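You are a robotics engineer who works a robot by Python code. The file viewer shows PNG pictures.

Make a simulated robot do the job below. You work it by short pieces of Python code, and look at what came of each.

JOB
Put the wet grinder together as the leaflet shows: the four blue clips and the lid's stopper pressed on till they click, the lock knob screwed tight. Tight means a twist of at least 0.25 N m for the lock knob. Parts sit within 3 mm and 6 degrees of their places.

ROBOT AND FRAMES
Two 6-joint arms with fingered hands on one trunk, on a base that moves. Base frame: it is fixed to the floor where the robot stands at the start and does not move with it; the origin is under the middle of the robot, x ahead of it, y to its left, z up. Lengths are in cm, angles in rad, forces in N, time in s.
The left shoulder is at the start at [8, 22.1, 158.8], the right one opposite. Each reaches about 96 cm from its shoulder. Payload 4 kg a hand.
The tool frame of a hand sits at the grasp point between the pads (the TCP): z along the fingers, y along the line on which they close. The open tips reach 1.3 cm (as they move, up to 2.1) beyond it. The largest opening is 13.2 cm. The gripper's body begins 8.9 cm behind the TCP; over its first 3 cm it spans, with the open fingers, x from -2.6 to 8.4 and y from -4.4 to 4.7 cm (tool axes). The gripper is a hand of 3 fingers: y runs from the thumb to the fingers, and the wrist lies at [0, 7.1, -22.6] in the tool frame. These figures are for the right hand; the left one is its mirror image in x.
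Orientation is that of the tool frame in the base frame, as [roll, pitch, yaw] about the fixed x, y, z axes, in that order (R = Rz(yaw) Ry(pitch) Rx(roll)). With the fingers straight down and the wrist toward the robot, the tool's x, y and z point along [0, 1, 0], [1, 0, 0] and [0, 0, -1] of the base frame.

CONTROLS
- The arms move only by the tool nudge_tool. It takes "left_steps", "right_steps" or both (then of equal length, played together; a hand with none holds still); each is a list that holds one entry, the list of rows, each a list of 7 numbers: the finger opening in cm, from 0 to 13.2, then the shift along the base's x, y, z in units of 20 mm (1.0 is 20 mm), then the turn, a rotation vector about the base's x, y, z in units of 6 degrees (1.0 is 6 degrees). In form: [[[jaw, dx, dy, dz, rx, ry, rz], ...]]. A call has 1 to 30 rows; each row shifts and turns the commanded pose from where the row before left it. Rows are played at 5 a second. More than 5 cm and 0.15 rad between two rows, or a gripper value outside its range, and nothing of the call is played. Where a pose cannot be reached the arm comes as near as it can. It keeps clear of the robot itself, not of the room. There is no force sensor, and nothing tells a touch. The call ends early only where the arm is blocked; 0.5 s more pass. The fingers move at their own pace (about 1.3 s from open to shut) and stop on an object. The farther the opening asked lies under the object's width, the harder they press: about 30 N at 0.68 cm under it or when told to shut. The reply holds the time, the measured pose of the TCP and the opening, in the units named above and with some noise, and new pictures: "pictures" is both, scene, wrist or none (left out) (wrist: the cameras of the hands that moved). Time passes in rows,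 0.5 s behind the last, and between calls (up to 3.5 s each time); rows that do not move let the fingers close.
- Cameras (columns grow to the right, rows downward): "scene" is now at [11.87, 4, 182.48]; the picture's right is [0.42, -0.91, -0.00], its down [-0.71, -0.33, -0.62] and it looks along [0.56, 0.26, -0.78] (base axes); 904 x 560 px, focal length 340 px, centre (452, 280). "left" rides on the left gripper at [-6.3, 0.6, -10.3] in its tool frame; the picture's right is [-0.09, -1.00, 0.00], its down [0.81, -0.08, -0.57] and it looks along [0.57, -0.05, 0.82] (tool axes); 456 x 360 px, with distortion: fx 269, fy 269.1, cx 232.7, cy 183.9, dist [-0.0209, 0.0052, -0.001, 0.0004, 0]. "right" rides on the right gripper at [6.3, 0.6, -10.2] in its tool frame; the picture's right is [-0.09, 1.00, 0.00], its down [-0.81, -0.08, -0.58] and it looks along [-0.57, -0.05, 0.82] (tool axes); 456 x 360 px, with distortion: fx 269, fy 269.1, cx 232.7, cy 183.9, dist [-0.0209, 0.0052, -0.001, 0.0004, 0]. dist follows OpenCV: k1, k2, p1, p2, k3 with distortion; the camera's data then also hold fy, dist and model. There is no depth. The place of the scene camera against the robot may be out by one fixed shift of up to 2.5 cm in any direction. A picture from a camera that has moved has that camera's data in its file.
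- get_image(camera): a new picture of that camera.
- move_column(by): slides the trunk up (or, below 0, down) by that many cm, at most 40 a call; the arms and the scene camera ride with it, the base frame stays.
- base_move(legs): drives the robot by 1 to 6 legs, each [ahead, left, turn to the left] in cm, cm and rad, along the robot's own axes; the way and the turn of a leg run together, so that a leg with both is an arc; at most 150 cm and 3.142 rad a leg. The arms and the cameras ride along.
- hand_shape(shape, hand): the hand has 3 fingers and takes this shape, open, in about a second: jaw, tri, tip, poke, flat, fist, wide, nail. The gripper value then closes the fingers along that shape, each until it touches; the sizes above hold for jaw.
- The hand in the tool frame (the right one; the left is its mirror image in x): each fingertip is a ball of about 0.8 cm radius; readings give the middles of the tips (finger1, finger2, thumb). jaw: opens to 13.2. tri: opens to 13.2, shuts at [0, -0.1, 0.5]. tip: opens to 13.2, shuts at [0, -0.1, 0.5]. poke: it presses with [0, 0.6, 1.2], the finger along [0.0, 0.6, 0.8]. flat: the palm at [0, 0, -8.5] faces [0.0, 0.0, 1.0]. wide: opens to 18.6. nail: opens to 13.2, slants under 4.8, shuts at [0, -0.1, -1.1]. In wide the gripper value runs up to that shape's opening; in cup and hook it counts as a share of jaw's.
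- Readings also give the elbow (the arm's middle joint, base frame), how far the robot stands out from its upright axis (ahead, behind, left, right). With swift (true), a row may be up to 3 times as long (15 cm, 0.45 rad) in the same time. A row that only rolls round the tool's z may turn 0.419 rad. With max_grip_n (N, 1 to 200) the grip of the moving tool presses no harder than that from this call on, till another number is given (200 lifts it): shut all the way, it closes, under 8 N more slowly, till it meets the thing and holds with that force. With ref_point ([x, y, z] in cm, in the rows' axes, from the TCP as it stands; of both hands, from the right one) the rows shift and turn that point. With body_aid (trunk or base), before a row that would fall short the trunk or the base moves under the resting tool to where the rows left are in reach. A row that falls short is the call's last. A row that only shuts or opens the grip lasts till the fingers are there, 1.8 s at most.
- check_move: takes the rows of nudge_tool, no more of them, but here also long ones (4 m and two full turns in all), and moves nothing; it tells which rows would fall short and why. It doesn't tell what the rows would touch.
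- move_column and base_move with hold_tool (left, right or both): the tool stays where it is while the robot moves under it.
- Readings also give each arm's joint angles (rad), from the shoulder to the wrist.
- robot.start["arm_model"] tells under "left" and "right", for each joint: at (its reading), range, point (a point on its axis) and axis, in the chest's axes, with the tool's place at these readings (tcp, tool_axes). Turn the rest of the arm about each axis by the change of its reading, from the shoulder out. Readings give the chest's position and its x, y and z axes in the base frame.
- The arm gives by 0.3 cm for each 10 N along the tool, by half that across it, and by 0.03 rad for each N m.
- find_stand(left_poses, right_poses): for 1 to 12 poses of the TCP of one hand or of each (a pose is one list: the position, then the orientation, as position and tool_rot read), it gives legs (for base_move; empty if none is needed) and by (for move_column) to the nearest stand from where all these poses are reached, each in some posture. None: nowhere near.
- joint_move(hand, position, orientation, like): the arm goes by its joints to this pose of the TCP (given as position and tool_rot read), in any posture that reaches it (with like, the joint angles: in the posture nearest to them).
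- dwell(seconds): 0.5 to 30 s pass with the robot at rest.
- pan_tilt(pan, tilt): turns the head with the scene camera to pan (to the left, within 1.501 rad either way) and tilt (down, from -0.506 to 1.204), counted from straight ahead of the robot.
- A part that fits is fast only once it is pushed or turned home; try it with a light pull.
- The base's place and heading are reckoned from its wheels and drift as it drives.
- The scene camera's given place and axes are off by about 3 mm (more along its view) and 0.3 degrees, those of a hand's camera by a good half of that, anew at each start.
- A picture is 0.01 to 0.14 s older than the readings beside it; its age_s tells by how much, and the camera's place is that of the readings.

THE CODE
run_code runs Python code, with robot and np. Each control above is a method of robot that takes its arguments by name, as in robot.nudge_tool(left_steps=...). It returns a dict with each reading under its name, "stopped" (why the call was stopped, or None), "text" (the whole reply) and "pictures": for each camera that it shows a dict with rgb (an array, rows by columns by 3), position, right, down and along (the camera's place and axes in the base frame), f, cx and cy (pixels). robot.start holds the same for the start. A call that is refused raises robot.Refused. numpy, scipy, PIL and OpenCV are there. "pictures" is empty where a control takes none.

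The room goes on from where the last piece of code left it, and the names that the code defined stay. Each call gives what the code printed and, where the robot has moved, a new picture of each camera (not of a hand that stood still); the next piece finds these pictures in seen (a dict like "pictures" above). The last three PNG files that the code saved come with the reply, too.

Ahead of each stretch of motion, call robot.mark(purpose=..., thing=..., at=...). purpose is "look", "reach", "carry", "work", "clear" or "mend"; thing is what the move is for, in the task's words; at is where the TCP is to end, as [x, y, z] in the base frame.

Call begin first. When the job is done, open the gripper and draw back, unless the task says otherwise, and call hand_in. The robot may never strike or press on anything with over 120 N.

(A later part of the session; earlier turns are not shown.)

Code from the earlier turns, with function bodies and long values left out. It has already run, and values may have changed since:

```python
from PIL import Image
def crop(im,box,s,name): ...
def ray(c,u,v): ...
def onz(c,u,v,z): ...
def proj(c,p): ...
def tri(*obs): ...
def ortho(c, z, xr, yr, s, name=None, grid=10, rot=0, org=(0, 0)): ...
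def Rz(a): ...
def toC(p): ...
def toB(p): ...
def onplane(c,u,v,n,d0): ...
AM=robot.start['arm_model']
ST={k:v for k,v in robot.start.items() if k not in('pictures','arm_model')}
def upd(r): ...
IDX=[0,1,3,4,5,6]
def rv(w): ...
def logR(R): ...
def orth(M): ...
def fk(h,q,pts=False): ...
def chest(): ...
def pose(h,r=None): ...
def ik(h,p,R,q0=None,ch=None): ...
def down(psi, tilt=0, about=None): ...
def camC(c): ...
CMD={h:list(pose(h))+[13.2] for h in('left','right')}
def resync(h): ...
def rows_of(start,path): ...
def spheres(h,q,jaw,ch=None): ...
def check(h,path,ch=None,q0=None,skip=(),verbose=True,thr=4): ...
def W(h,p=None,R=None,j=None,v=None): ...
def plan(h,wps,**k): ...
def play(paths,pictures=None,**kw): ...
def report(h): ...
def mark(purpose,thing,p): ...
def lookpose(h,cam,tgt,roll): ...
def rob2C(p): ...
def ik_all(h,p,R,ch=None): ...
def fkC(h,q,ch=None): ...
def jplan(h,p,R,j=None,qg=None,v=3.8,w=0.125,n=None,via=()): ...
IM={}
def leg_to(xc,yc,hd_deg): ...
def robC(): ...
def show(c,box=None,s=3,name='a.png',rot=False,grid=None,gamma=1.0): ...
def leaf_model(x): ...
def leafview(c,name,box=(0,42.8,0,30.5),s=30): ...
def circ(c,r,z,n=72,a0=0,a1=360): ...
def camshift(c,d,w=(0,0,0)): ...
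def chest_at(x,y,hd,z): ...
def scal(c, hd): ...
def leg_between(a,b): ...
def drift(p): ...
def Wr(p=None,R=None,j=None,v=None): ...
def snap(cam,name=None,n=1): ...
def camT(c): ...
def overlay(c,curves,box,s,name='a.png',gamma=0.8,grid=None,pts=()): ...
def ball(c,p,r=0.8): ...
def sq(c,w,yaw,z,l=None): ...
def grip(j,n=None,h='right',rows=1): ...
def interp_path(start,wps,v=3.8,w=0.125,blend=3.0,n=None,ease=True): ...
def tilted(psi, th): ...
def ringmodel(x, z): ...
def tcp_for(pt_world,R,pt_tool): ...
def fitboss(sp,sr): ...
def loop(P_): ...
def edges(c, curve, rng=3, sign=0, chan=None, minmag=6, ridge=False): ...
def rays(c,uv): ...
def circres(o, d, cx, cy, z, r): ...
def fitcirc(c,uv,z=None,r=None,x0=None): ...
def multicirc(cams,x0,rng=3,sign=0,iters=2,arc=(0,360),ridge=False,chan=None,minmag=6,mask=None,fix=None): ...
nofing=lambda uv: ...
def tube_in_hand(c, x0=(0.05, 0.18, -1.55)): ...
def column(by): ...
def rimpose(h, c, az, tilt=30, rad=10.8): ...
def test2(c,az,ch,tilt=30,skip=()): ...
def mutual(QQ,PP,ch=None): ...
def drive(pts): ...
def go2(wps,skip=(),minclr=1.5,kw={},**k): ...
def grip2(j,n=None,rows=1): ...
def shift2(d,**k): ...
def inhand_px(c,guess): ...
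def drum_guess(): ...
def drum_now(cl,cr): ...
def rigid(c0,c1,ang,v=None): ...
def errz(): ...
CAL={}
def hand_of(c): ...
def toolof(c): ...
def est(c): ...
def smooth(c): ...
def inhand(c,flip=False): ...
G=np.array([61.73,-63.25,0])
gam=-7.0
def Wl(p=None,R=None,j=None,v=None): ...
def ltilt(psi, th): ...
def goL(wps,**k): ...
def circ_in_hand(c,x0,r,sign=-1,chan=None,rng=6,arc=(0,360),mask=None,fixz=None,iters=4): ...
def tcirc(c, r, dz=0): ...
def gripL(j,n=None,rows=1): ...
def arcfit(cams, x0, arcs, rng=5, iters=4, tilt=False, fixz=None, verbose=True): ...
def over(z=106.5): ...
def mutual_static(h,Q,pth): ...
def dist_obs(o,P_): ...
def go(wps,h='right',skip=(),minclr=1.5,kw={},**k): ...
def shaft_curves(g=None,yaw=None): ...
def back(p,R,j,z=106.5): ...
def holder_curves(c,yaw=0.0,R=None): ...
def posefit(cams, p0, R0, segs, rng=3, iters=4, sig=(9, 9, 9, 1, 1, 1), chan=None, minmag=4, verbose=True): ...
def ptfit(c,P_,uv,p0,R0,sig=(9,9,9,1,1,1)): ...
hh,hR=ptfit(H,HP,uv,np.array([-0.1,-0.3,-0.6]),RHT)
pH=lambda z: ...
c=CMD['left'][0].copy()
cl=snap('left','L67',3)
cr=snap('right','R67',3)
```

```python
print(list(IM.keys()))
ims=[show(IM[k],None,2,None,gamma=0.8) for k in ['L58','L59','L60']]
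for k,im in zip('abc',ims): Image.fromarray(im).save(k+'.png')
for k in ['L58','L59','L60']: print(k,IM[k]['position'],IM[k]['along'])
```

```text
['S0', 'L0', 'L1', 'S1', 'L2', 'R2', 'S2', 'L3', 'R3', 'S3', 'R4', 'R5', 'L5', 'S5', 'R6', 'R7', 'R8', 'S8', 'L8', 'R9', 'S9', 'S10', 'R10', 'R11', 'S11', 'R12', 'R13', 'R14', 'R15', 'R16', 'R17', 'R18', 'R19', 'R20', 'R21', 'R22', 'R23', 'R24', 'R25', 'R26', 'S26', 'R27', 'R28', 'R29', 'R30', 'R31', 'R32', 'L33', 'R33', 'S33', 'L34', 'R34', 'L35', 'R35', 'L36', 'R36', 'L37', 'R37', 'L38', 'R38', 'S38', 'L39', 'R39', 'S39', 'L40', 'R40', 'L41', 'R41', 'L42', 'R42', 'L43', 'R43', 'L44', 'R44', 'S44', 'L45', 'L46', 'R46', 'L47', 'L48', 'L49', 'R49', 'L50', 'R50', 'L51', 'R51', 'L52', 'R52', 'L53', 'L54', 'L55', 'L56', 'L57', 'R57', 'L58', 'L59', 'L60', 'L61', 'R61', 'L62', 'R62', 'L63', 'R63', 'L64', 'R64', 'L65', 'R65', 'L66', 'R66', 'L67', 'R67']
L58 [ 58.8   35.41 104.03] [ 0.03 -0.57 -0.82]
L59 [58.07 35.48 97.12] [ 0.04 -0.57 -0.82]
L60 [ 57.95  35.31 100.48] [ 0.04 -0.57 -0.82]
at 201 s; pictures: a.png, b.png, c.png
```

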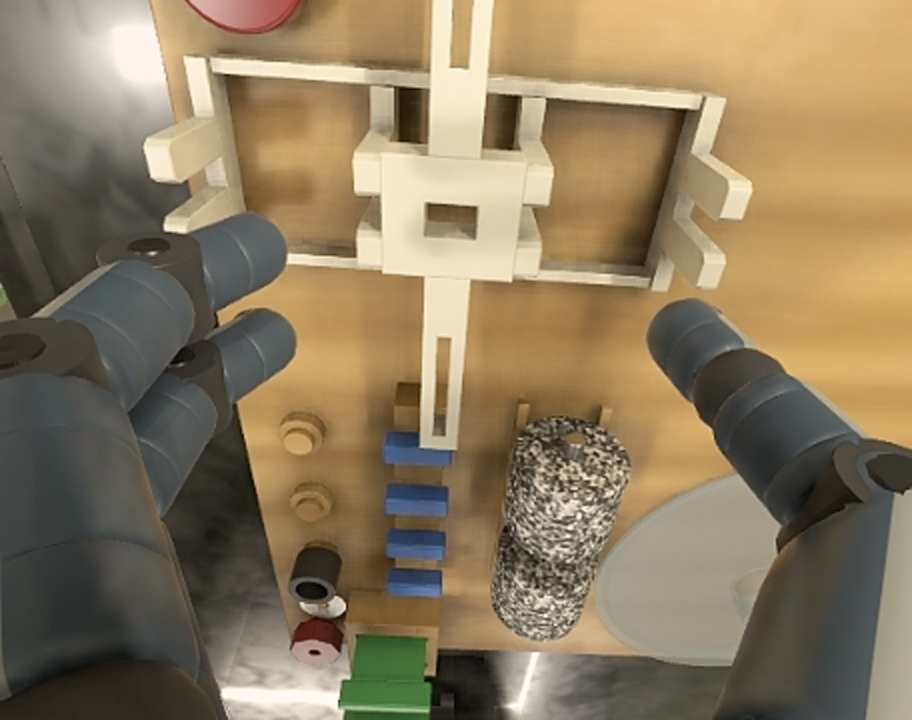

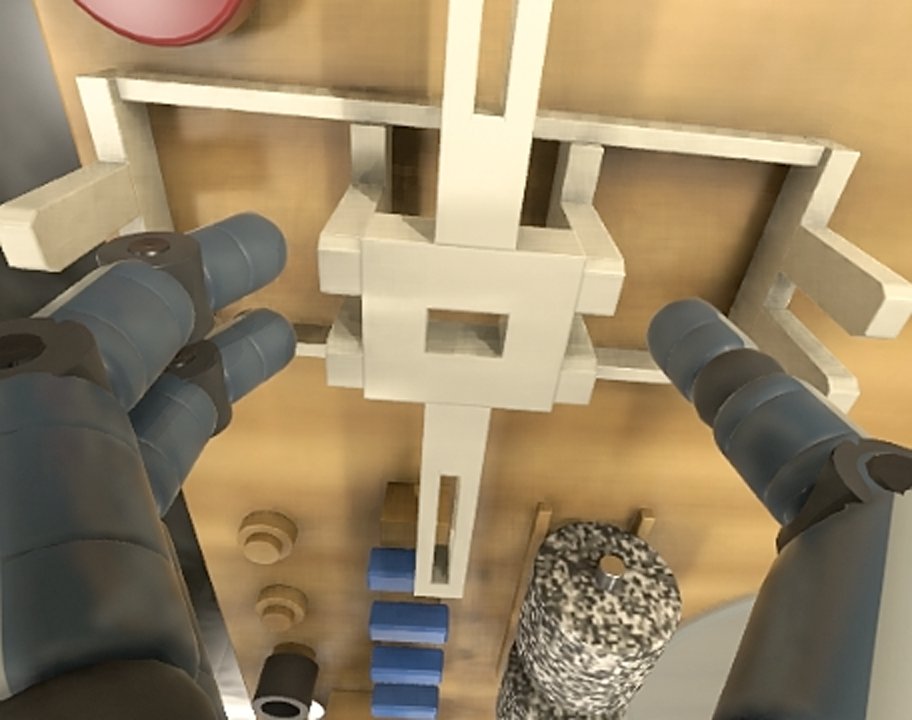

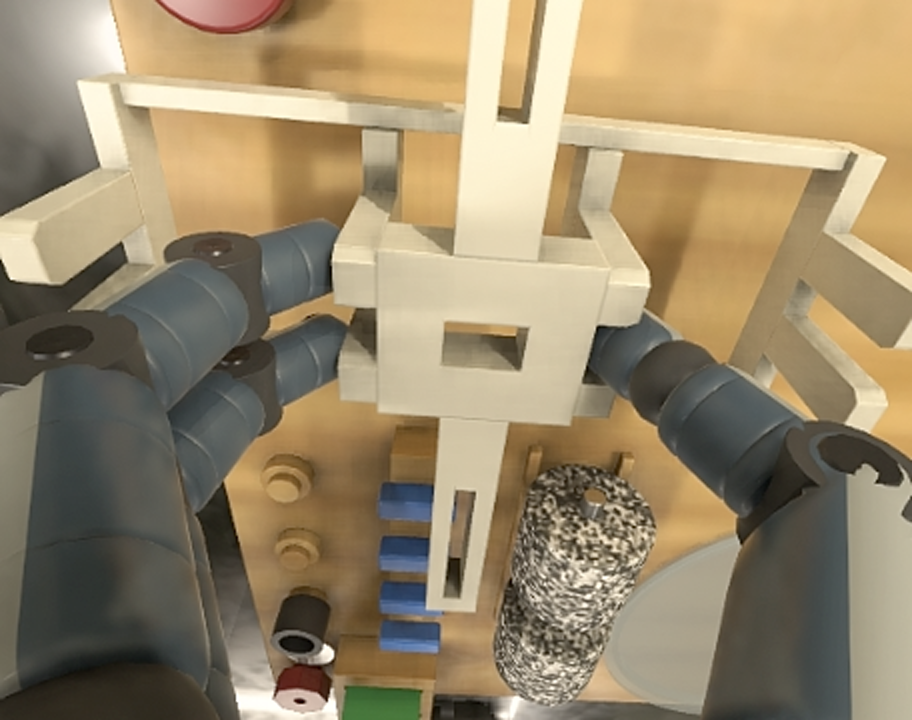

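```python
def hcam(c,p0,R0):
    d=dict(c);d['position']=R0.T@(c['position']-p0)
    for k in('right','down','along'): d[k]=R0.T@c[k]
    return d
ch=hcam(inhand(IM['L60']),np.array(hh),hR)
print(ch['position'],ch['along'],ch['right'])
def rect(u0,u1,v0,v1,z): return np.array([[u0,v0,z],[u0,v1,z],[u1,v1,z],[u1,v0,z],[u0,v0,z]],float)
cs=[rect(-9.45,9.45,-3.8,3.8,-3.8),rect(-8.55,8.55,-3.2,3.2,-3.8)]+holder_curves((0,0,0))
overlay(ch,cs,(0,20,230,200),5,'a.png',grid=20)
overlay(ch,cs,(230,50,456,230),5,'b.png',grid=20)
show(IM['L59'],(120,140,400,230),4,'c.png',grid=20)
```

```text
[-0.98  6.03  9.55] [ 0.06 -0.57 -0.82] [1.   0.09 0.01]
at 201 s; pictures: a.png, b.png, c.png
```

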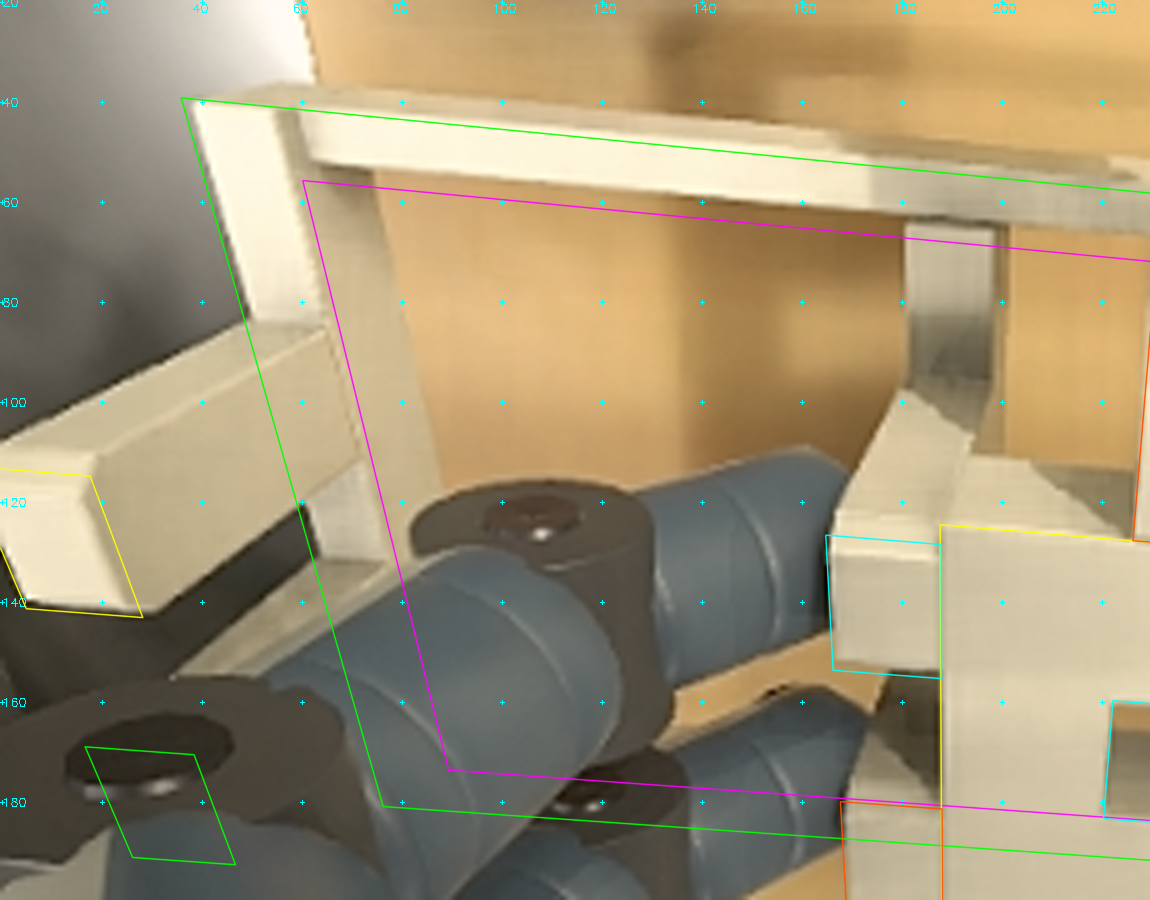

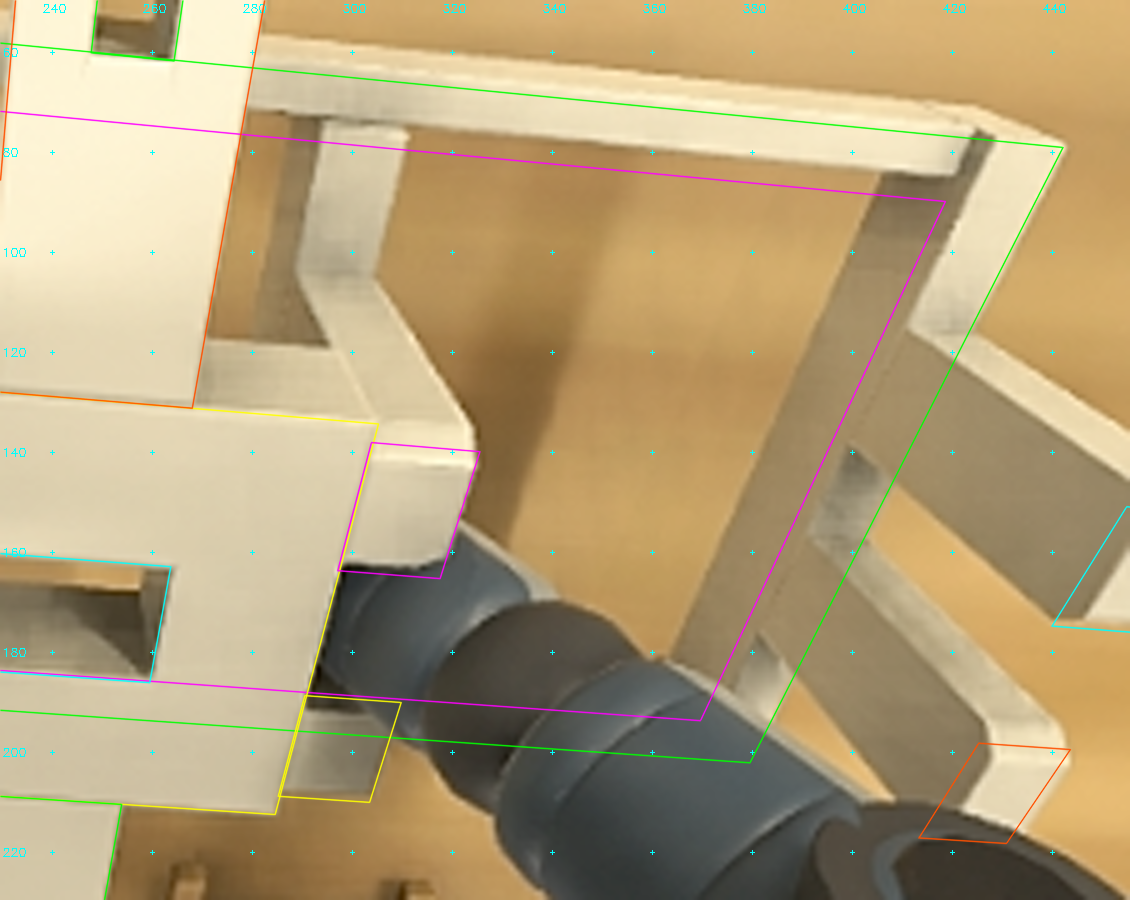

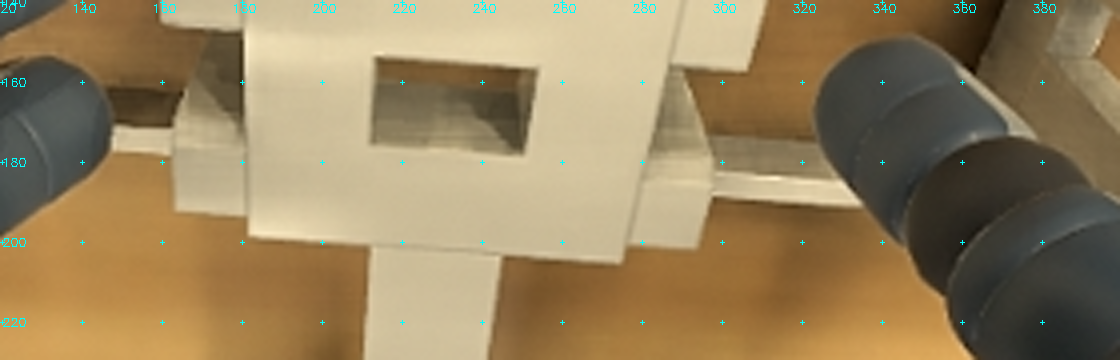

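```python
GX=np.array([np.cos(np.radians(gam)),np.sin(np.radians(gam)),0]);GY=np.array([-GX[1],GX[0],0])
print(ST['left_joint_angles'] if 'left_joint_angles' in ST else [k for k in ST])
```

```text
['stopped', 'text', 'clock', 'left_position', 'left_tool_rot', 'left_gripper_width', 'left_shape', 'left_fingertips', 'left_joint angles', 'left_elbow', 'right_position', 'right_tool_rot', 'right_gripper_width', 'right_shape', 'right_fingertips', 'right_joint angles', 'right_elbow', 'trunk travel left (down, up)', 'robot x, y, heading', 'stands out', 'chest position', 'chest axes', 'head pan, tilt', "left joints allow a turn about the tool's z of", "right joints allow a turn about the tool's z of", 'taken', 'stopped in leg 1']
at 201 s; pictures: none, as the robot has not moved
```

```python
print(np.array(AM['left']['range']), IDX, ST['left_joint angles'], chest())
rg=np.array(AM['left']['range'])
def tryp(p,R,dz=0,q0=None):
    cp,cR=chest();ch_=(cp+[0,0,dz],cR)
    o=[]
    for q in ik_all('left',p,R,ch_):
        m=np.minimum(q-rg[:,0],rg[:,1]-q)[IDX]
        if abs(q[IDX][3])<1.7 and q[IDX][4]<0: o.append((np.round(q[IDX],2),round(m.min(),2),int(m.argmin())))
    return o
for nm,p,psi,ths in [('Lstone',G+5.83*GY+[0,0,93.5],173,(-10,-15,-20)),('Rstone',G-5.83*GY+[0,0,93.5],173,(0,8,12)),('boardA',np.array([64.6,6.75,85.6]),179,(-15,8)),('boardB',np.array([64.75,14.3,85.6]),179,(-15,8))]:
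    for th in ths:
        for dz in (0,-5,-10):
            print(nm,th,dz,tryp(p,ltilt(psi,th),dz))
```

```text
[[-1.87  1.87]
 [-1.15  2.16]
 [ 0.    0.  ]
 [ 0.03  2.57]
 [-2.86  2.86]
 [-2.01  2.01]
 [-3.    3.  ]] [0, 1, 3, 4, 5, 6] [-0.23, 0.681, 0.0, 0.934, 0.565, -1.169, 2.161] (array([  2.28, -24.96, 146.97]), array([[ 0.83,  0.56,  0.  ],
       [-0.56,  0.83, -0.  ],
       [-0.  ,  0.  ,  1.  ]]))
Lstone -10 0 [(array([-0.37,  0.66,  0.9 , -0.65, -1.23, -2.24]), np.float64(0.76), 5)]
Lstone -10 -5 [(array([-0.37,  0.65,  1.06, -0.62, -1.35, -2.34]), np.float64(0.65), 4)]
Lstone -10 -10 [(array([-0.37,  0.67,  1.18, -0.61, -1.46, -2.41]), np.float64(0.54), 4)]
Lstone -15 0 [(array([-0.39,  0.73,  0.77, -0.71, -1.25, -2.22]), np.float64(0.74), 2)]
Lstone -15 -5 [(array([-0.39,  0.71,  0.96, -0.68, -1.37, -2.33]), np.float64(0.63), 4)]
Lstone -15 -10 [(array([-0.39,  0.72,  1.09, -0.67, -1.48, -2.42]), np.float64(0.53), 4)]
Lstone -20 0 [(array([-0.41,  0.82,  0.58, -0.77, -1.24, -2.18]), np.float64(0.55), 2)]
Lstone -20 -5 [(array([-0.41,  0.77,  0.83, -0.74, -1.38, -2.32]), np.float64(0.62), 4)]
Lstone -20 -10 [(array([-0.41,  0.77,  0.98, -0.73, -1.49, -2.42]), np.float64(0.51), 4)]
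Rstone 0 0 []
Rstone 0 -5 [(array([-0.45,  0.93,  0.55, -0.61, -1.1 , -2.04]), np.float64(0.51), 2)]
Rstone 0 -10 [(array([-0.45,  0.9 ,  0.76, -0.57, -1.25, -2.15]), np.float64(0.73), 2)]
Rstone 8 0 [(array([-0.42,  0.84,  0.58, -0.57, -0.93, -1.96]), np.float64(0.54), 2)]
Rstone 8 -5 [(array([-0.42,  0.79,  0.81, -0.51, -1.09, -2.08]), np.float64(0.78), 2)]
Rstone 8 -10 [(array([-0.42,  0.79,  0.96, -0.48, -1.22, -2.15]), np.float64(0.78), 4)]
Rstone 12 0 [(array([-0.41,  0.77,  0.7 , -0.51, -0.92, -1.99]), np.float64(0.67), 2)]
Rstone 12 -5 [(array([-0.41,  0.74,  0.9 , -0.46, -1.07, -2.08]), np.float64(0.87), 2)]
Rstone 12 -10 [(array([-0.41,  0.75,  1.04, -0.43, -1.2 , -2.15]), np.float64(0.81), 4)]
boardA -15 0 [(array([ 0.91,  0.01,  1.61,  0.03, -0.88,  2.7 ]), np.float64(0.3), 5)]
boardA -15 -5 [(array([ 0.91,  0.01,  1.75,  0.03, -1.03,  2.71]), np.float64(0.29), 5)]
boardA -15 -10 [(array([ 0.91,  0.03,  1.87,  0.03, -1.17,  2.71]), np.float64(0.29), 5)]
boardA 8 0 [(array([ 1.11,  0.11,  1.5 ,  0.49, -1.09,  2.54]), np.float64(0.46), 5)]
boardA 8 -5 [(array([ 1.11,  0.11,  1.65,  0.46, -1.22,  2.62]), np.float64(0.38), 5)]
boardA 8 -10 [(array([ 1.11,  0.13,  1.77,  0.44, -1.34,  2.68]), np.float64(0.32), 5)]
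boardB -15 0 [(array([ 1.08,  0.09,  1.51,  0.18, -0.88,  2.48]), np.float64(0.52), 5)]
boardB -15 -5 [(array([ 1.08,  0.09,  1.65,  0.16, -1.03,  2.51]), np.float64(0.49), 5)]
boardB -15 -10 [(array([ 1.08,  0.11,  1.78,  0.15, -1.17,  2.53]), np.float64(0.47), 5)]
boardB 8 0 [(array([ 1.25,  0.23,  1.34,  0.57, -1.13,  2.39]), np.float64(0.61), 5)]
boardB 8 -5 [(array([ 1.25,  0.23,  1.49,  0.54, -1.25,  2.47]), np.float64(0.53), 5)]
boardB 8 -10 [(array([ 1.25,  0.25,  1.62,  0.52, -1.37,  2.54]), np.float64(0.46), 5)]
at 201 s; pictures: none, as the robot has not moved
```

```python
def tryp(p,R,dz=0):
    cp,cR=chest();ch_=(cp+[0,0,dz],cR)
    o=[]
    for q in ik_all('left',p,R,ch_):
        m=np.minimum(q-rg[:,0],rg[:,1]-q)[IDX]
        if abs(q[IDX][3])<1.7 and q[IDX][4]<0: o.append((np.round(q[IDX],2).tolist(),round(float(m.min()),2),int(m.argmin())))
    return o
def Ry_(d): return rv(np.radians(d)*np.array([0,1.,0]))
for nm,p,psi,ths in [('boardA',np.array([64.6,6.75,85.6]),-1,(-15,8)),('boardB',np.array([64.75,14.3,85.6]),-1,(-15,8))]:
    for th in ths:
        for ro in (0,-10,-20):
            print(nm,th,ro,tryp(p,Ry_(ro)@ltilt(psi,th),0))
for nm,p,psi,ths in [('Lstone',G+5.83*GY+[0,0,93.5],-7,(0,-10,10)),('Rstone',G-5.83*GY+[0,0,93.5],-7,(-15,-20))]:
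    for th in ths:
        for dz in (0,-8,-15,-25):
            print(nm,th,dz,tryp(p,ltilt(psi,th),dz))
```

```text
boardA -15 0 []
boardA -15 -10 []
boardA -15 -20 [([1.09, 0.3, 1.26, -0.01, -1.98, -0.65], 0.03, 4)]
boardA 8 0 []
boardA 8 -10 []
boardA 8 -20 [([0.92, 0.19, 1.44, -0.24, -1.91, -0.32], 0.09, 4)]
boardB -15 0 [([1.14, 0.79, 0.41, -0.19, -1.92, -0.66], 0.09, 4)]
boardB -15 -10 [([1.18, 0.56, 0.85, -0.13, -1.97, -0.73], 0.04, 4)]
boardB -15 -20 [([1.22, 0.44, 1.06, -0.06, -1.91, -0.78], 0.1, 4)]
boardB 8 0 []
boardB 8 -10 [([1.03, 0.39, 1.14, -0.35, -1.95, -0.45], 0.06, 4)]
boardB 8 -20 [([1.07, 0.28, 1.32, -0.27, -1.85, -0.46], 0.16, 4)]
Lstone 0 0 []
Lstone 0 -8 [([-0.18, 1.05, 0.41, 0.45, -2.01, 0.73], 0.0, 4)]
Lstone 0 -15 []
Lstone 0 -25 []
Lstone -10 0 []
Lstone -10 -8 []
Lstone -10 -15 []
Lstone -10 -25 []
Lstone 10 0 []
Lstone 10 -8 []
Lstone 10 -15 []
Lstone 10 -25 []
Rstone -15 0 []
Rstone -15 -8 []
Rstone -15 -15 []
Rstone -15 -25 [([-0.24, 1.31, 0.36, 0.68, -2.01, 0.81], 0.0, 4)]
Rstone -20 0 []
Rstone -20 -8 []
Rstone -20 -15 []
Rstone -20 -25 []
at 201 s; pictures: none, as the robot has not moved
```

```python
for dz in (0,3,6,9,11):
    print('dz',dz)
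    for nm,p,th in [('A',np.array([64.6,6.75,85.3]),-15),('A',np.array([64.6,6.75,85.3]),10),('B',np.array([64.75,14.3,85.3]),-15),('B',np.array([64.75,14.3,85.3]),10)]:
        print('  ',nm,th,[(ro,[(t[0][2],t[0][4]) for t in tryp(p,Ry_(ro)@ltilt(-1,th),dz)]) for ro in (0,-8,-16,-24)])
    for nm,p,psi,ths in [('Lstone',G+5.83*GY+[0,0,93.3],173,(-10,-15)),('Rstone',G-5.83*GY+[0,0,93.3],173,(8,12,16))]:
        print('  ',nm,[(th,[(t[0][2],t[0][4]) for t in tryp(p,ltilt(psi,th),dz)]) for th in ths])
```

```text
dz 0
   A -15 [(0, []), (-8, []), (-16, []), (-24, [(1.31, -1.92)])]
   A 10 [(0, []), (-8, []), (-16, [(1.37, -1.95)]), (-24, [(1.48, -1.84)])]
   B -15 [(0, [(0.36, -1.89)]), (-8, [(0.77, -1.96)]), (-16, [(0.98, -1.93)]), (-24, [(1.12, -1.86)])]
   B 10 [(0, [(0.9, -2.0)]), (-8, [(1.1, -1.95)]), (-16, [(1.25, -1.88)]), (-24, [(1.37, -1.78)])]
   Lstone [(-10, [(0.9, -1.23)]), (-15, [(0.76, -1.24)])]
   Rstone [(8, [(0.56, -0.92)]), (12, [(0.69, -0.91)]), (16, [(0.78, -0.89)])]
dz 3
   A -15 [(0, [(0.61, -1.97)]), (-8, [(0.89, -1.97)]), (-16, [(1.07, -1.91)]), (-24, [(1.2, -1.83)])]
   A 10 [(0, [(0.92, -2.01)]), (-8, [(1.12, -1.95)]), (-16, [(1.27, -1.87)]), (-24, [(1.38, -1.75)])]
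   B -15 [(0, []), (-8, [(0.56, -1.82)]), (-16, [(0.83, -1.82)]), (-24, [(0.99, -1.76)])]
   B 10 [(0, [(0.73, -1.89)]), (-8, [(0.97, -1.86)]), (-16, [(1.14, -1.79)]), (-24, [(1.26, -1.69)])]
   Lstone [(-10, [(0.76, -1.14)]), (-15, [(0.59, -1.15)])]
   Rstone [(8, []), (12, [(0.48, -0.79)]), (16, [(0.62, -0.78)])]
dz 6
   A -15 [(0, []), (-8, [(0.71, -1.84)]), (-16, [(0.93, -1.81)]), (-24, [(1.08, -1.73)])]
   A 10 [(0, [(0.74, -1.89)]), (-8, [(0.98, -1.85)]), (-16, [(1.15, -1.77)]), (-24, [(1.27, -1.66)])]
   B -15 [(0, []), (-8, []), (-16, [(0.63, -1.68)]), (-24, [(0.83, -1.65)])]
   B 10 [(0, [(0.46, -1.73)]), (-8, [(0.82, -1.75)]), (-16, [(1.01, -1.69)]), (-24, [(1.15, -1.59)])]
   Lstone [(-10, [(0.58, -1.04)]), (-15, [])]
   Rstone [(8, []), (12, []), (16, [(0.21, -0.57)])]
dz 9
   A -15 [(0, []), (-8, [(0.38, -1.64)]), (-16, [(0.75, -1.68)]), (-24, [(0.92, -1.62)])]
   A 10 [(0, [(0.46, -1.71)]), (-8, [(0.82, -1.74)]), (-16, [(1.01, -1.67)]), (-24, [(1.15, -1.57)])]
   B -15 [(0, []), (-8, []), (-16, []), (-24, [(0.62, -1.5)])]
   B 10 [(0, []), (-8, [(0.59, -1.61)]), (-16, [(0.85, -1.58)]), (-24, [(1.01, -1.49)])]
   Lstone [(-10, []), (-15, [])]
   Rstone [(8, []), (12, []), (16, [])]
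dz 11
   A -15 [(0, []), (-8, []), (-16, [(0.58, -1.57)]), (-24, [(0.8, -1.53)])]
   A 10 [(0, []), (-8, [(0.67, -1.64)]), (-16, [(0.9, -1.59)]), (-24, [(1.05, -1.5)])]
   B -15 [(0, []), (-8, []), (-16, []), (-24, [(0.31, -1.32)])]
   B 10 [(0, []), (-8, [(0.21, -1.4)]), (-16, [(0.71, -1.49)]), (-24, [(0.89, -1.42)])]
   Lstone [(-10, []), (-15, [])]
   Rstone [(8, []), (12, []), (16, [])]
at 201 s; pictures: none, as the robot has not moved
```

```python
for k,n in zip(['L45','L47','L53'],'abc'):
    show(IM[k],None,2.4,n+'.png',gamma=0.9,grid=40); print(k,IM[k]['position'],IM[k]['along'],IM[k]['right'])
```

```text
L45 [ 55.64  19.5  117.12] [-0.42 -0.4  -0.82] [ 0.68 -0.73  0.  ]
L47 [55.48 19.26 93.69] [-0.42 -0.39 -0.82] [ 0.68 -0.73  0.  ]
L53 [55.32 13.99 93.37] [-0.41 -0.41 -0.82] [ 0.71 -0.71  0.  ]
at 201 s; pictures: a.png, b.png, c.png
```

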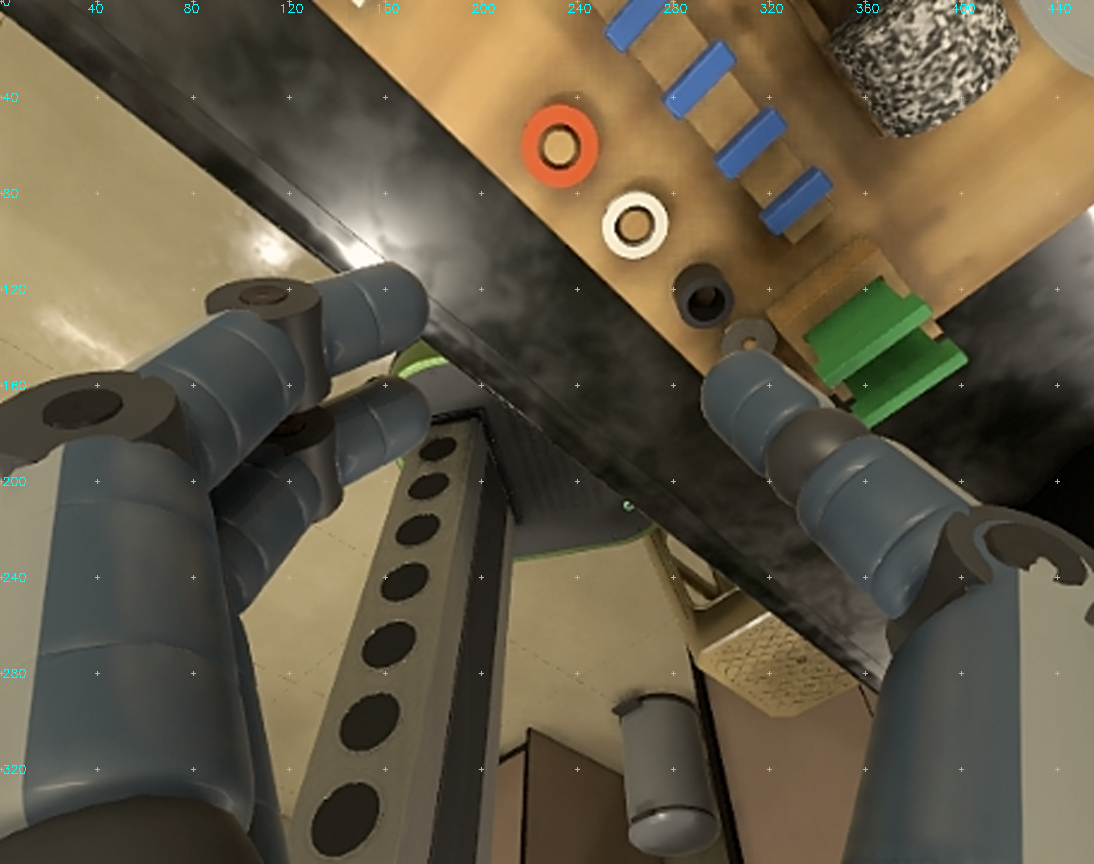

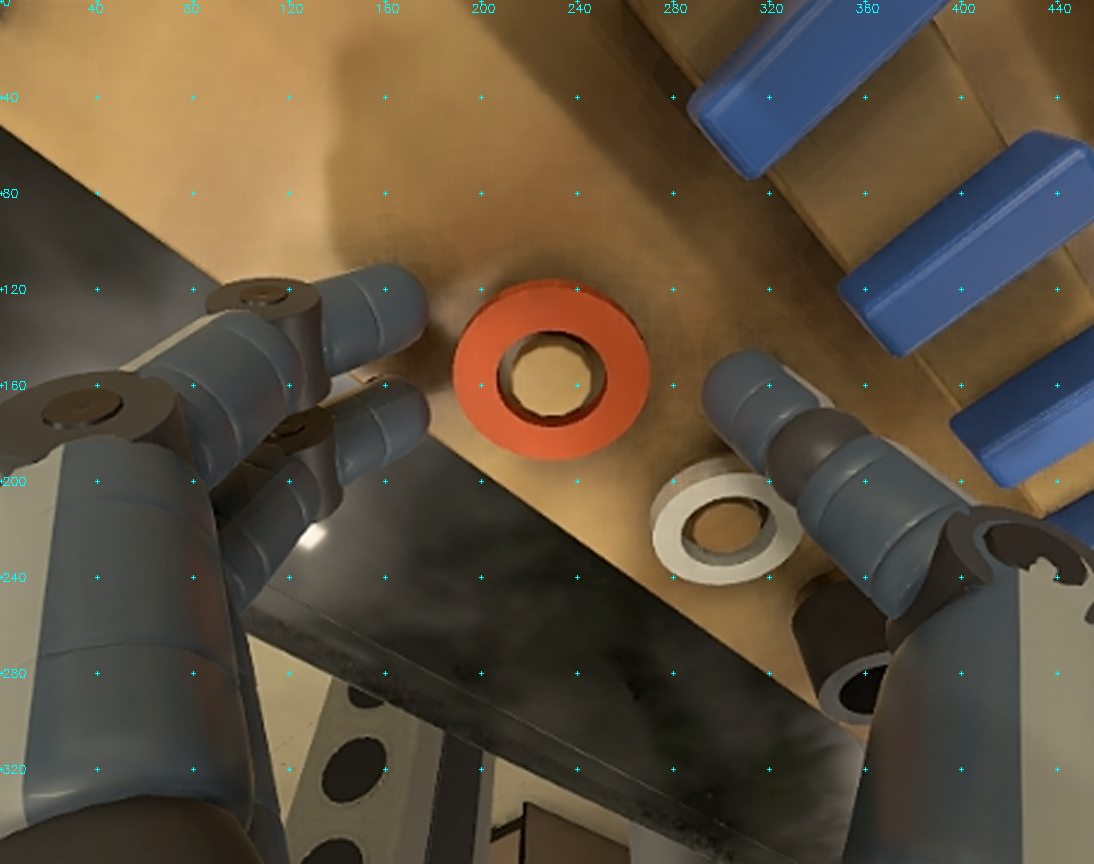

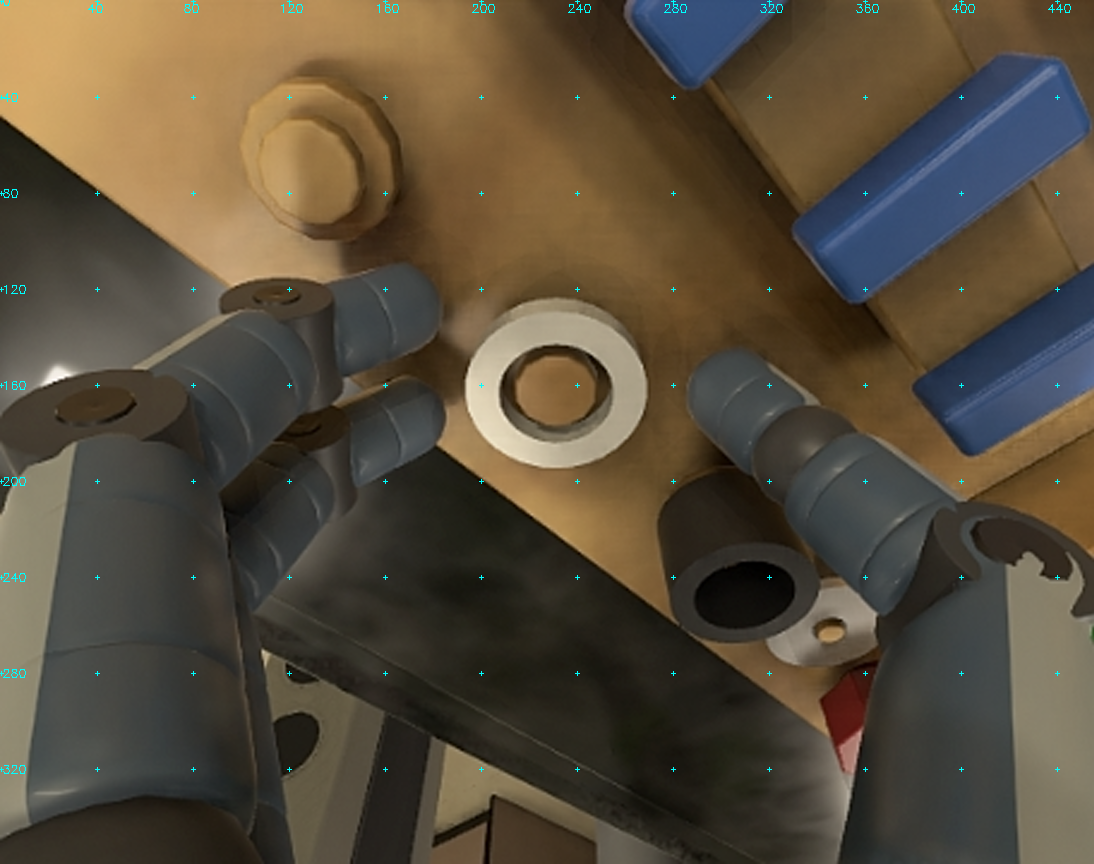

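```python
print(IM['R67']['position'],IM['R67']['along'],IM['R67']['right'])
def qL(p,R,dz=0):
    cp,cR=chest();o=[q for q in ik_all('left',p,R,(cp+[0,0,dz],cR)) if abs(q[4])<1.7 and q[5]<0]
    return o[0] if o else None
for nm,p,R in [('L',G+5.83*GY+[0,0,93.3],ltilt(173,-15)),('L',G+5.83*GY+[0,0,98.3],ltilt(173,-15)),('R',G-5.83*GY+[0,0,93.3],ltilt(173,10)),('R',G-5.83*GY+[0,0,99.3],ltilt(173,10)),('clipR',G-9*GY+[0,0,97],ltilt(173,10))]:
    q=qL(p,R);print(nm,q,mutual_static('left',[q],[(p,R,7)]) if q is not None else None)
```

```text
[ 41.64 -81.43 125.73] [ 0.49  0.45 -0.75] [-0.63 -0.41 -0.66]
L [-0.39  0.73  0.    0.76 -0.71 -1.24 -2.22] (np.float64(5.0), 'wrist', 'tip', 0)
L [-0.39  0.71  0.    0.95 -0.68 -1.37 -2.33] (np.float64(4.3), 'wrist', 'tip', 0)
R [-0.41  0.81  0.    0.63 -0.54 -0.92 -1.97] (np.float64(3.2), 'wrist', 'tip', 0)
R [-0.41  0.76  0.    0.89 -0.48 -1.11 -2.09] (np.float64(2.4), 'wrist', 'fing', 0)
clipR [-0.44  0.92  0.    0.52 -0.56 -0.94 -1.94] (np.float64(-0.6), 'wrist', 'tip', 0)
at 201 s; pictures: none, as the robot has not moved
```

```python
def onx(c,u,v,x): return onplane(inhand(c),u,v,np.array([1.,0,0]),x)
for k,pts in [('L59',[(342,168),(371,195),(392,222),(440,240)]),('L60',[(313,176),(337,190),(362,212),(420,228)])]:
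    print(k,'thumb',[np.round(onx(IM[k],u,v,0),2) for u,v in pts])
for k,pts in [('L59',[(125,127),(74,124),(10,174)]),('L60',[(158,129),(106,124),(30,171)])]:
    print(k,'finger',[np.round(onx(IM[k],u,v,x),2) for (u,v),x in zip(pts,(-1.2,-2.1,-2.2))])
print(CAL['left'])
```

```text
L59 thumb [array([ 0.  , -5.18,  0.58]), array([ 0.  , -5.72, -1.46]), array([ 0.  , -5.82, -3.07]), array([ 0.  , -7.18, -3.85])]
L60 thumb [array([ 0.  , -3.54, -0.34]), array([ 0.  , -4.32, -1.28]), array([ 0.  , -4.86, -2.61]), array([ 0.  , -6.77, -3.3 ])]
L59 finger [array([-1.2 ,  4.76,  0.47]), array([-2.1 ,  5.72, -1.56]), array([-2.2 ,  5.67, -4.87])]
L60 finger [array([-1.2 ,  3.38,  0.55]), array([-2.1 ,  4.72, -1.35]), array([-2.2 ,  5.31, -4.68])]
(array([ -6.2 ,   0.62, -10.27]), array([[-0.09,  0.81,  0.57],
       [-1.  , -0.08, -0.05],
       [-0.  , -0.58,  0.82]]))
at 201 s; pictures: none, as the robot has not moved
```

```python
c=CMD['left'][0].copy()
mark('clear','roller holder',(c[0],c[1],97.3))
gripL(8.2)
column(2.5)
report('left')
cl=snap('left','L68',3); cr=snap('right','R68',3)
show(cl,None,2.4,'a.png',gamma=0.8); show(cr,(130,90,290,280),5,'b.png',gamma=0.9)
```

```text
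grip 8.23 [[-1.21, 4.96, 0.48], [1.18, 4.94, 0.49], [-0.05, -5.05, 0.4]] None t 202.6
column None 2.6599999999999966 [-74.7, 9.3]
left at [ 61.85 -63.02  97.44] err [0.23 0.06 0.19] rot [-0.05  0.03  0.02] jaw 8.2 t 203.8
at 204 s; pictures: scene, right, left, a.png, b.png
```

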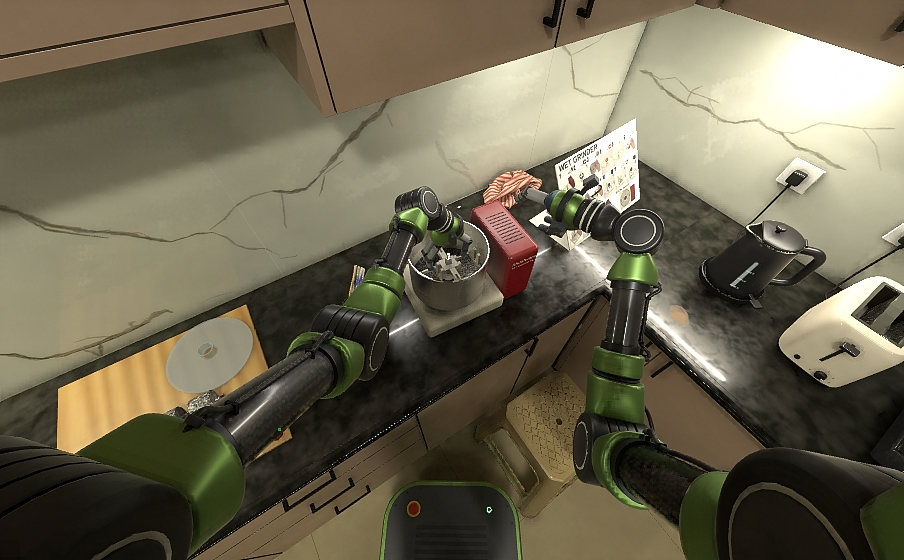

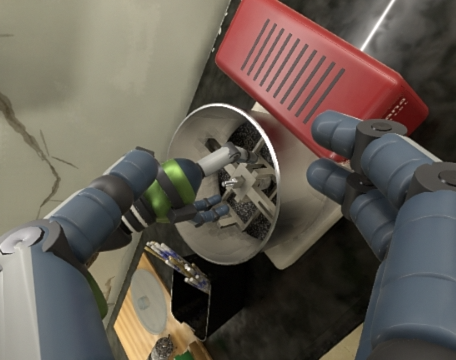

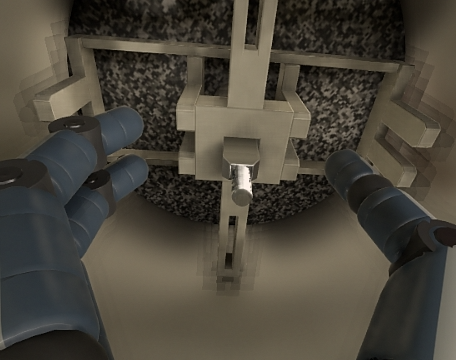

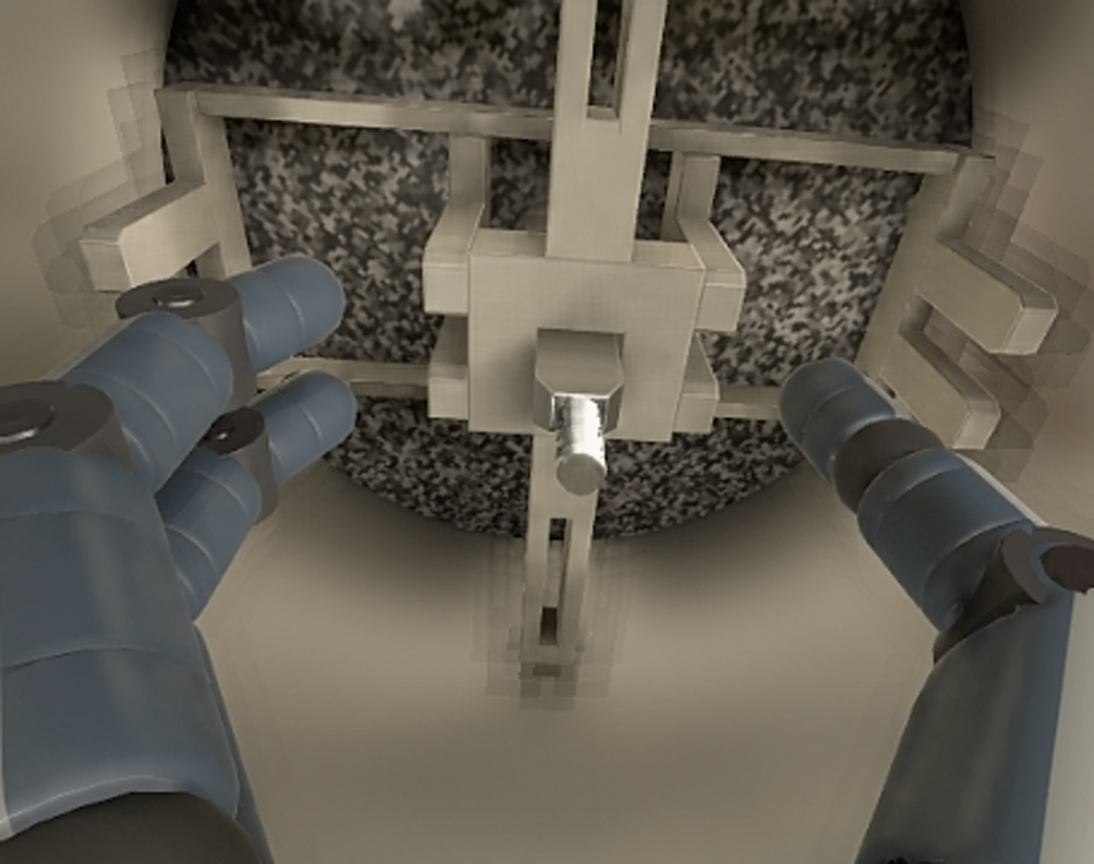

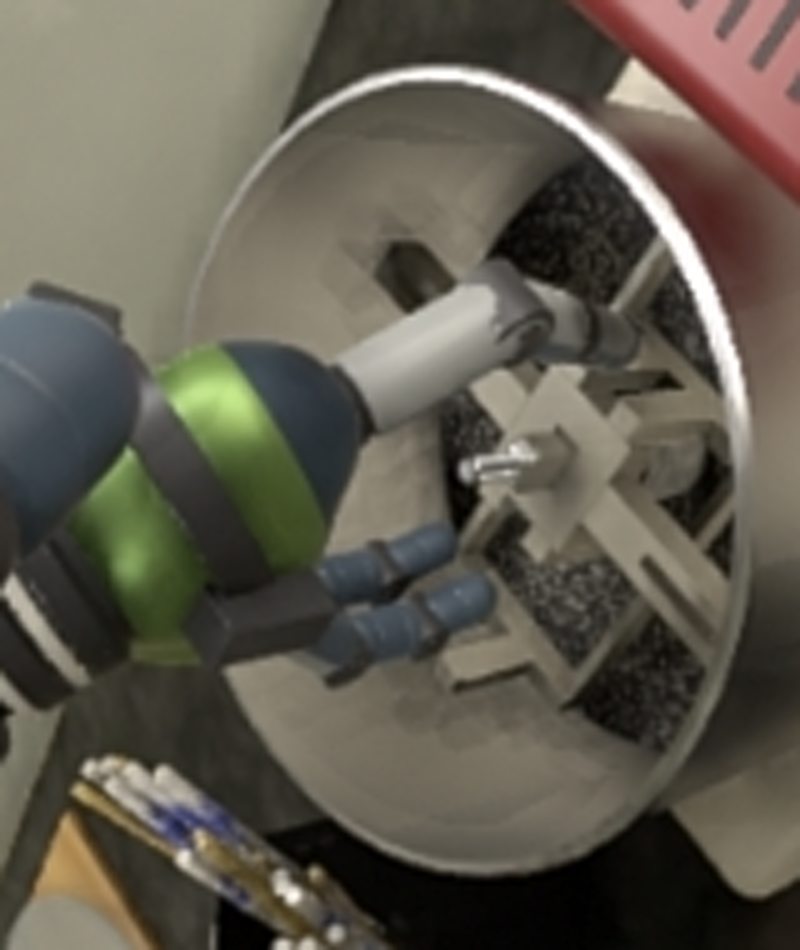

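```python
c=smooth(IM['L68'])
HC=np.array([61.93,-63.35,95.85]);HR=Rz(83)
overlay(c,holder_curves(HC,R=HR),(20,20,240,200),5,'a.png',grid=20,gamma=0.7)
overlay(c,holder_curves(HC,R=HR),(225,20,456,200),5,'b.png',grid=20,gamma=0.7)
```

```text
at 204 s; pictures: a.png, b.png
```

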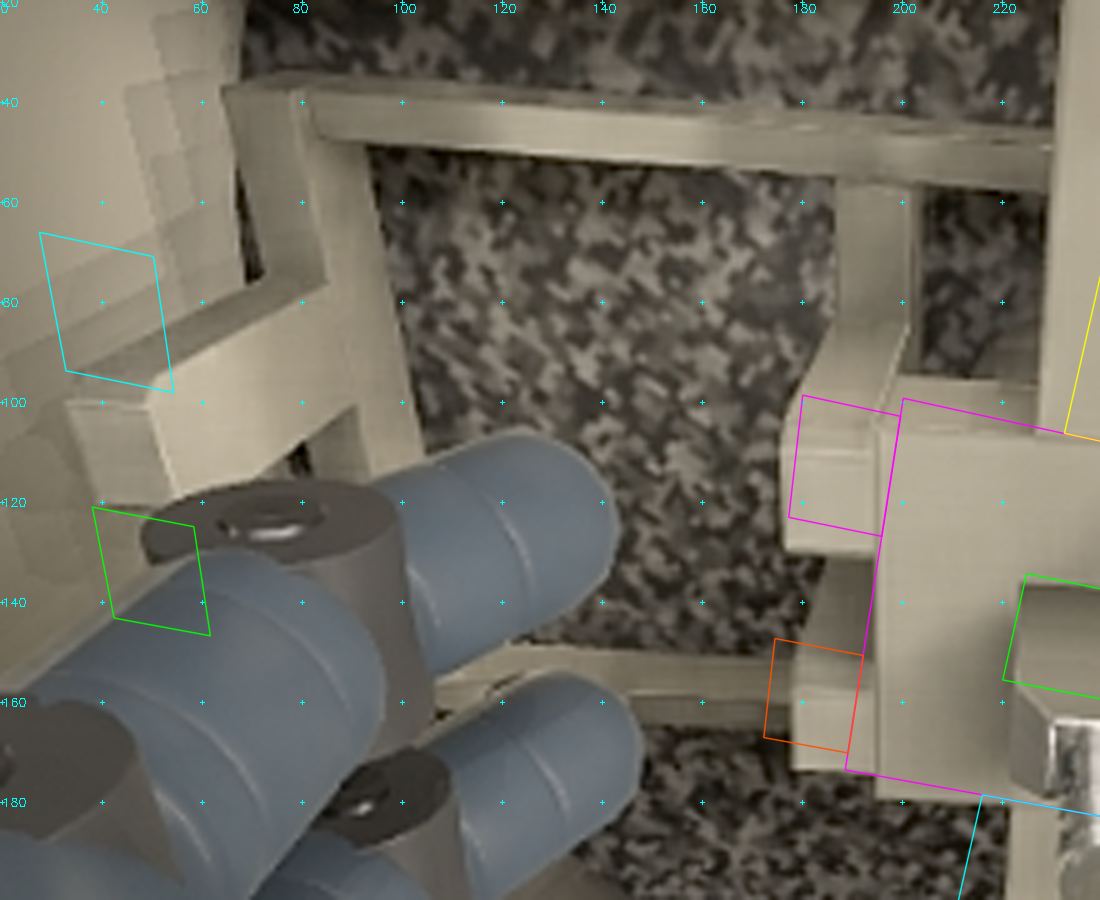

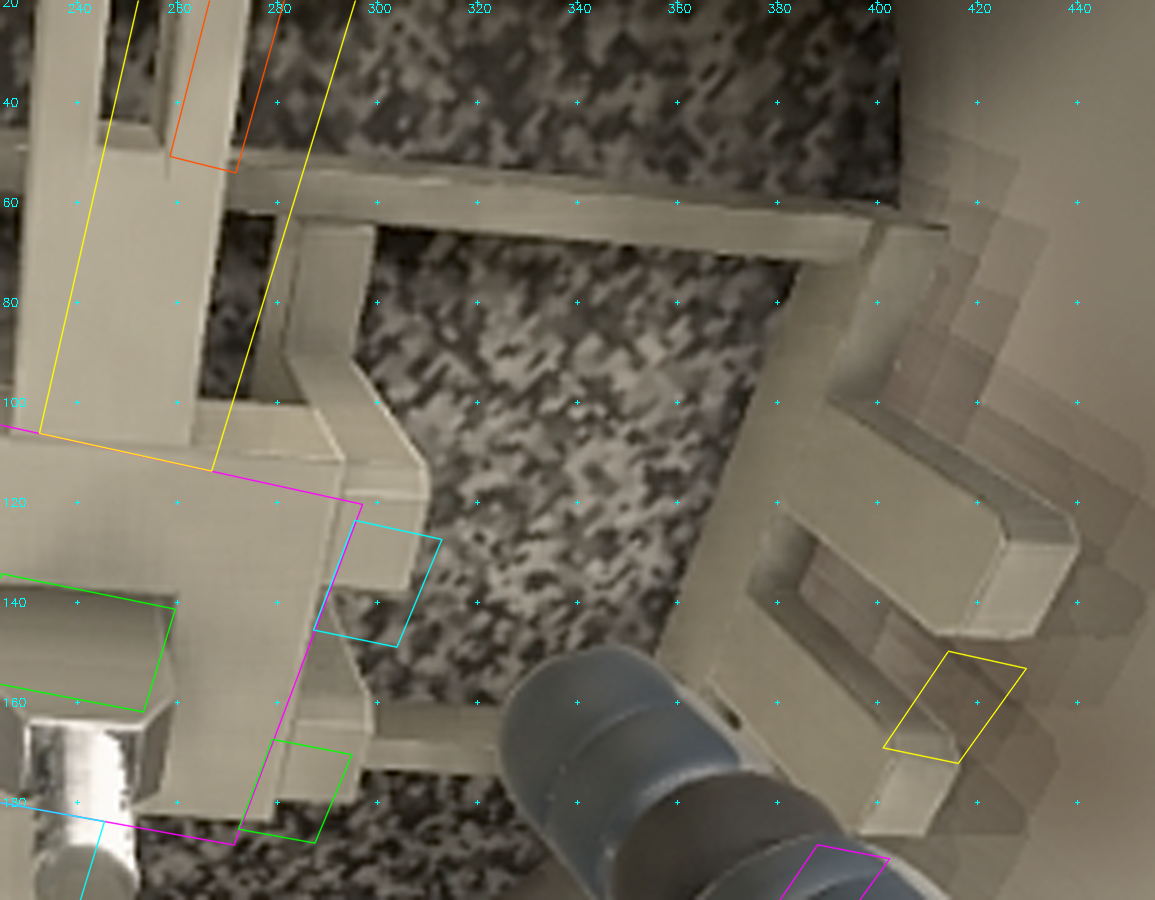

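```python
HR=Rz(np.radians(83))
P_=[(2.25,-1.98,0),(-2.25,-1.98,0),(2.25,1.98,0),(-2.25,1.98,0),(0.8,-1.98,0),(-0.8,-1.98,0),(0.275,-4.4,0),(-0.275,-4.4,0),(9.45,-3.8,-3.8),(-9.45,-3.8,-3.8)]
uv=np.array([(195.3,104.3),(293,112),(195.3,178.8),(279,183.5),(227.5,106),(262.3,108.5),(244,49),(257.5,50),(64.5,37.5),(414,65.5)])
HC,HR=ptfit(c,P_,uv,HC,HR)
overlay(c,holder_curves(HC,R=HR),(20,20,240,200),5,'a.png',grid=20,gamma=0.7)
overlay(c,holder_curves(HC,R=HR),(225,20,456,200),5,'b.png',grid=20,gamma=0.7)
cr=smooth(IM['R68'])
overlay(cr,holder_curves(HC+[-0.2,0.12,0],R=HR),(190,130,290,240),9,'c.png',gamma=0.8)
```

```text
ptfit [ 61.92 -63.42  95.7 ] [0.17 0.79 0.94] max 0.6912608681589489
at 204 s; pictures: a.png, b.png, c.png
```

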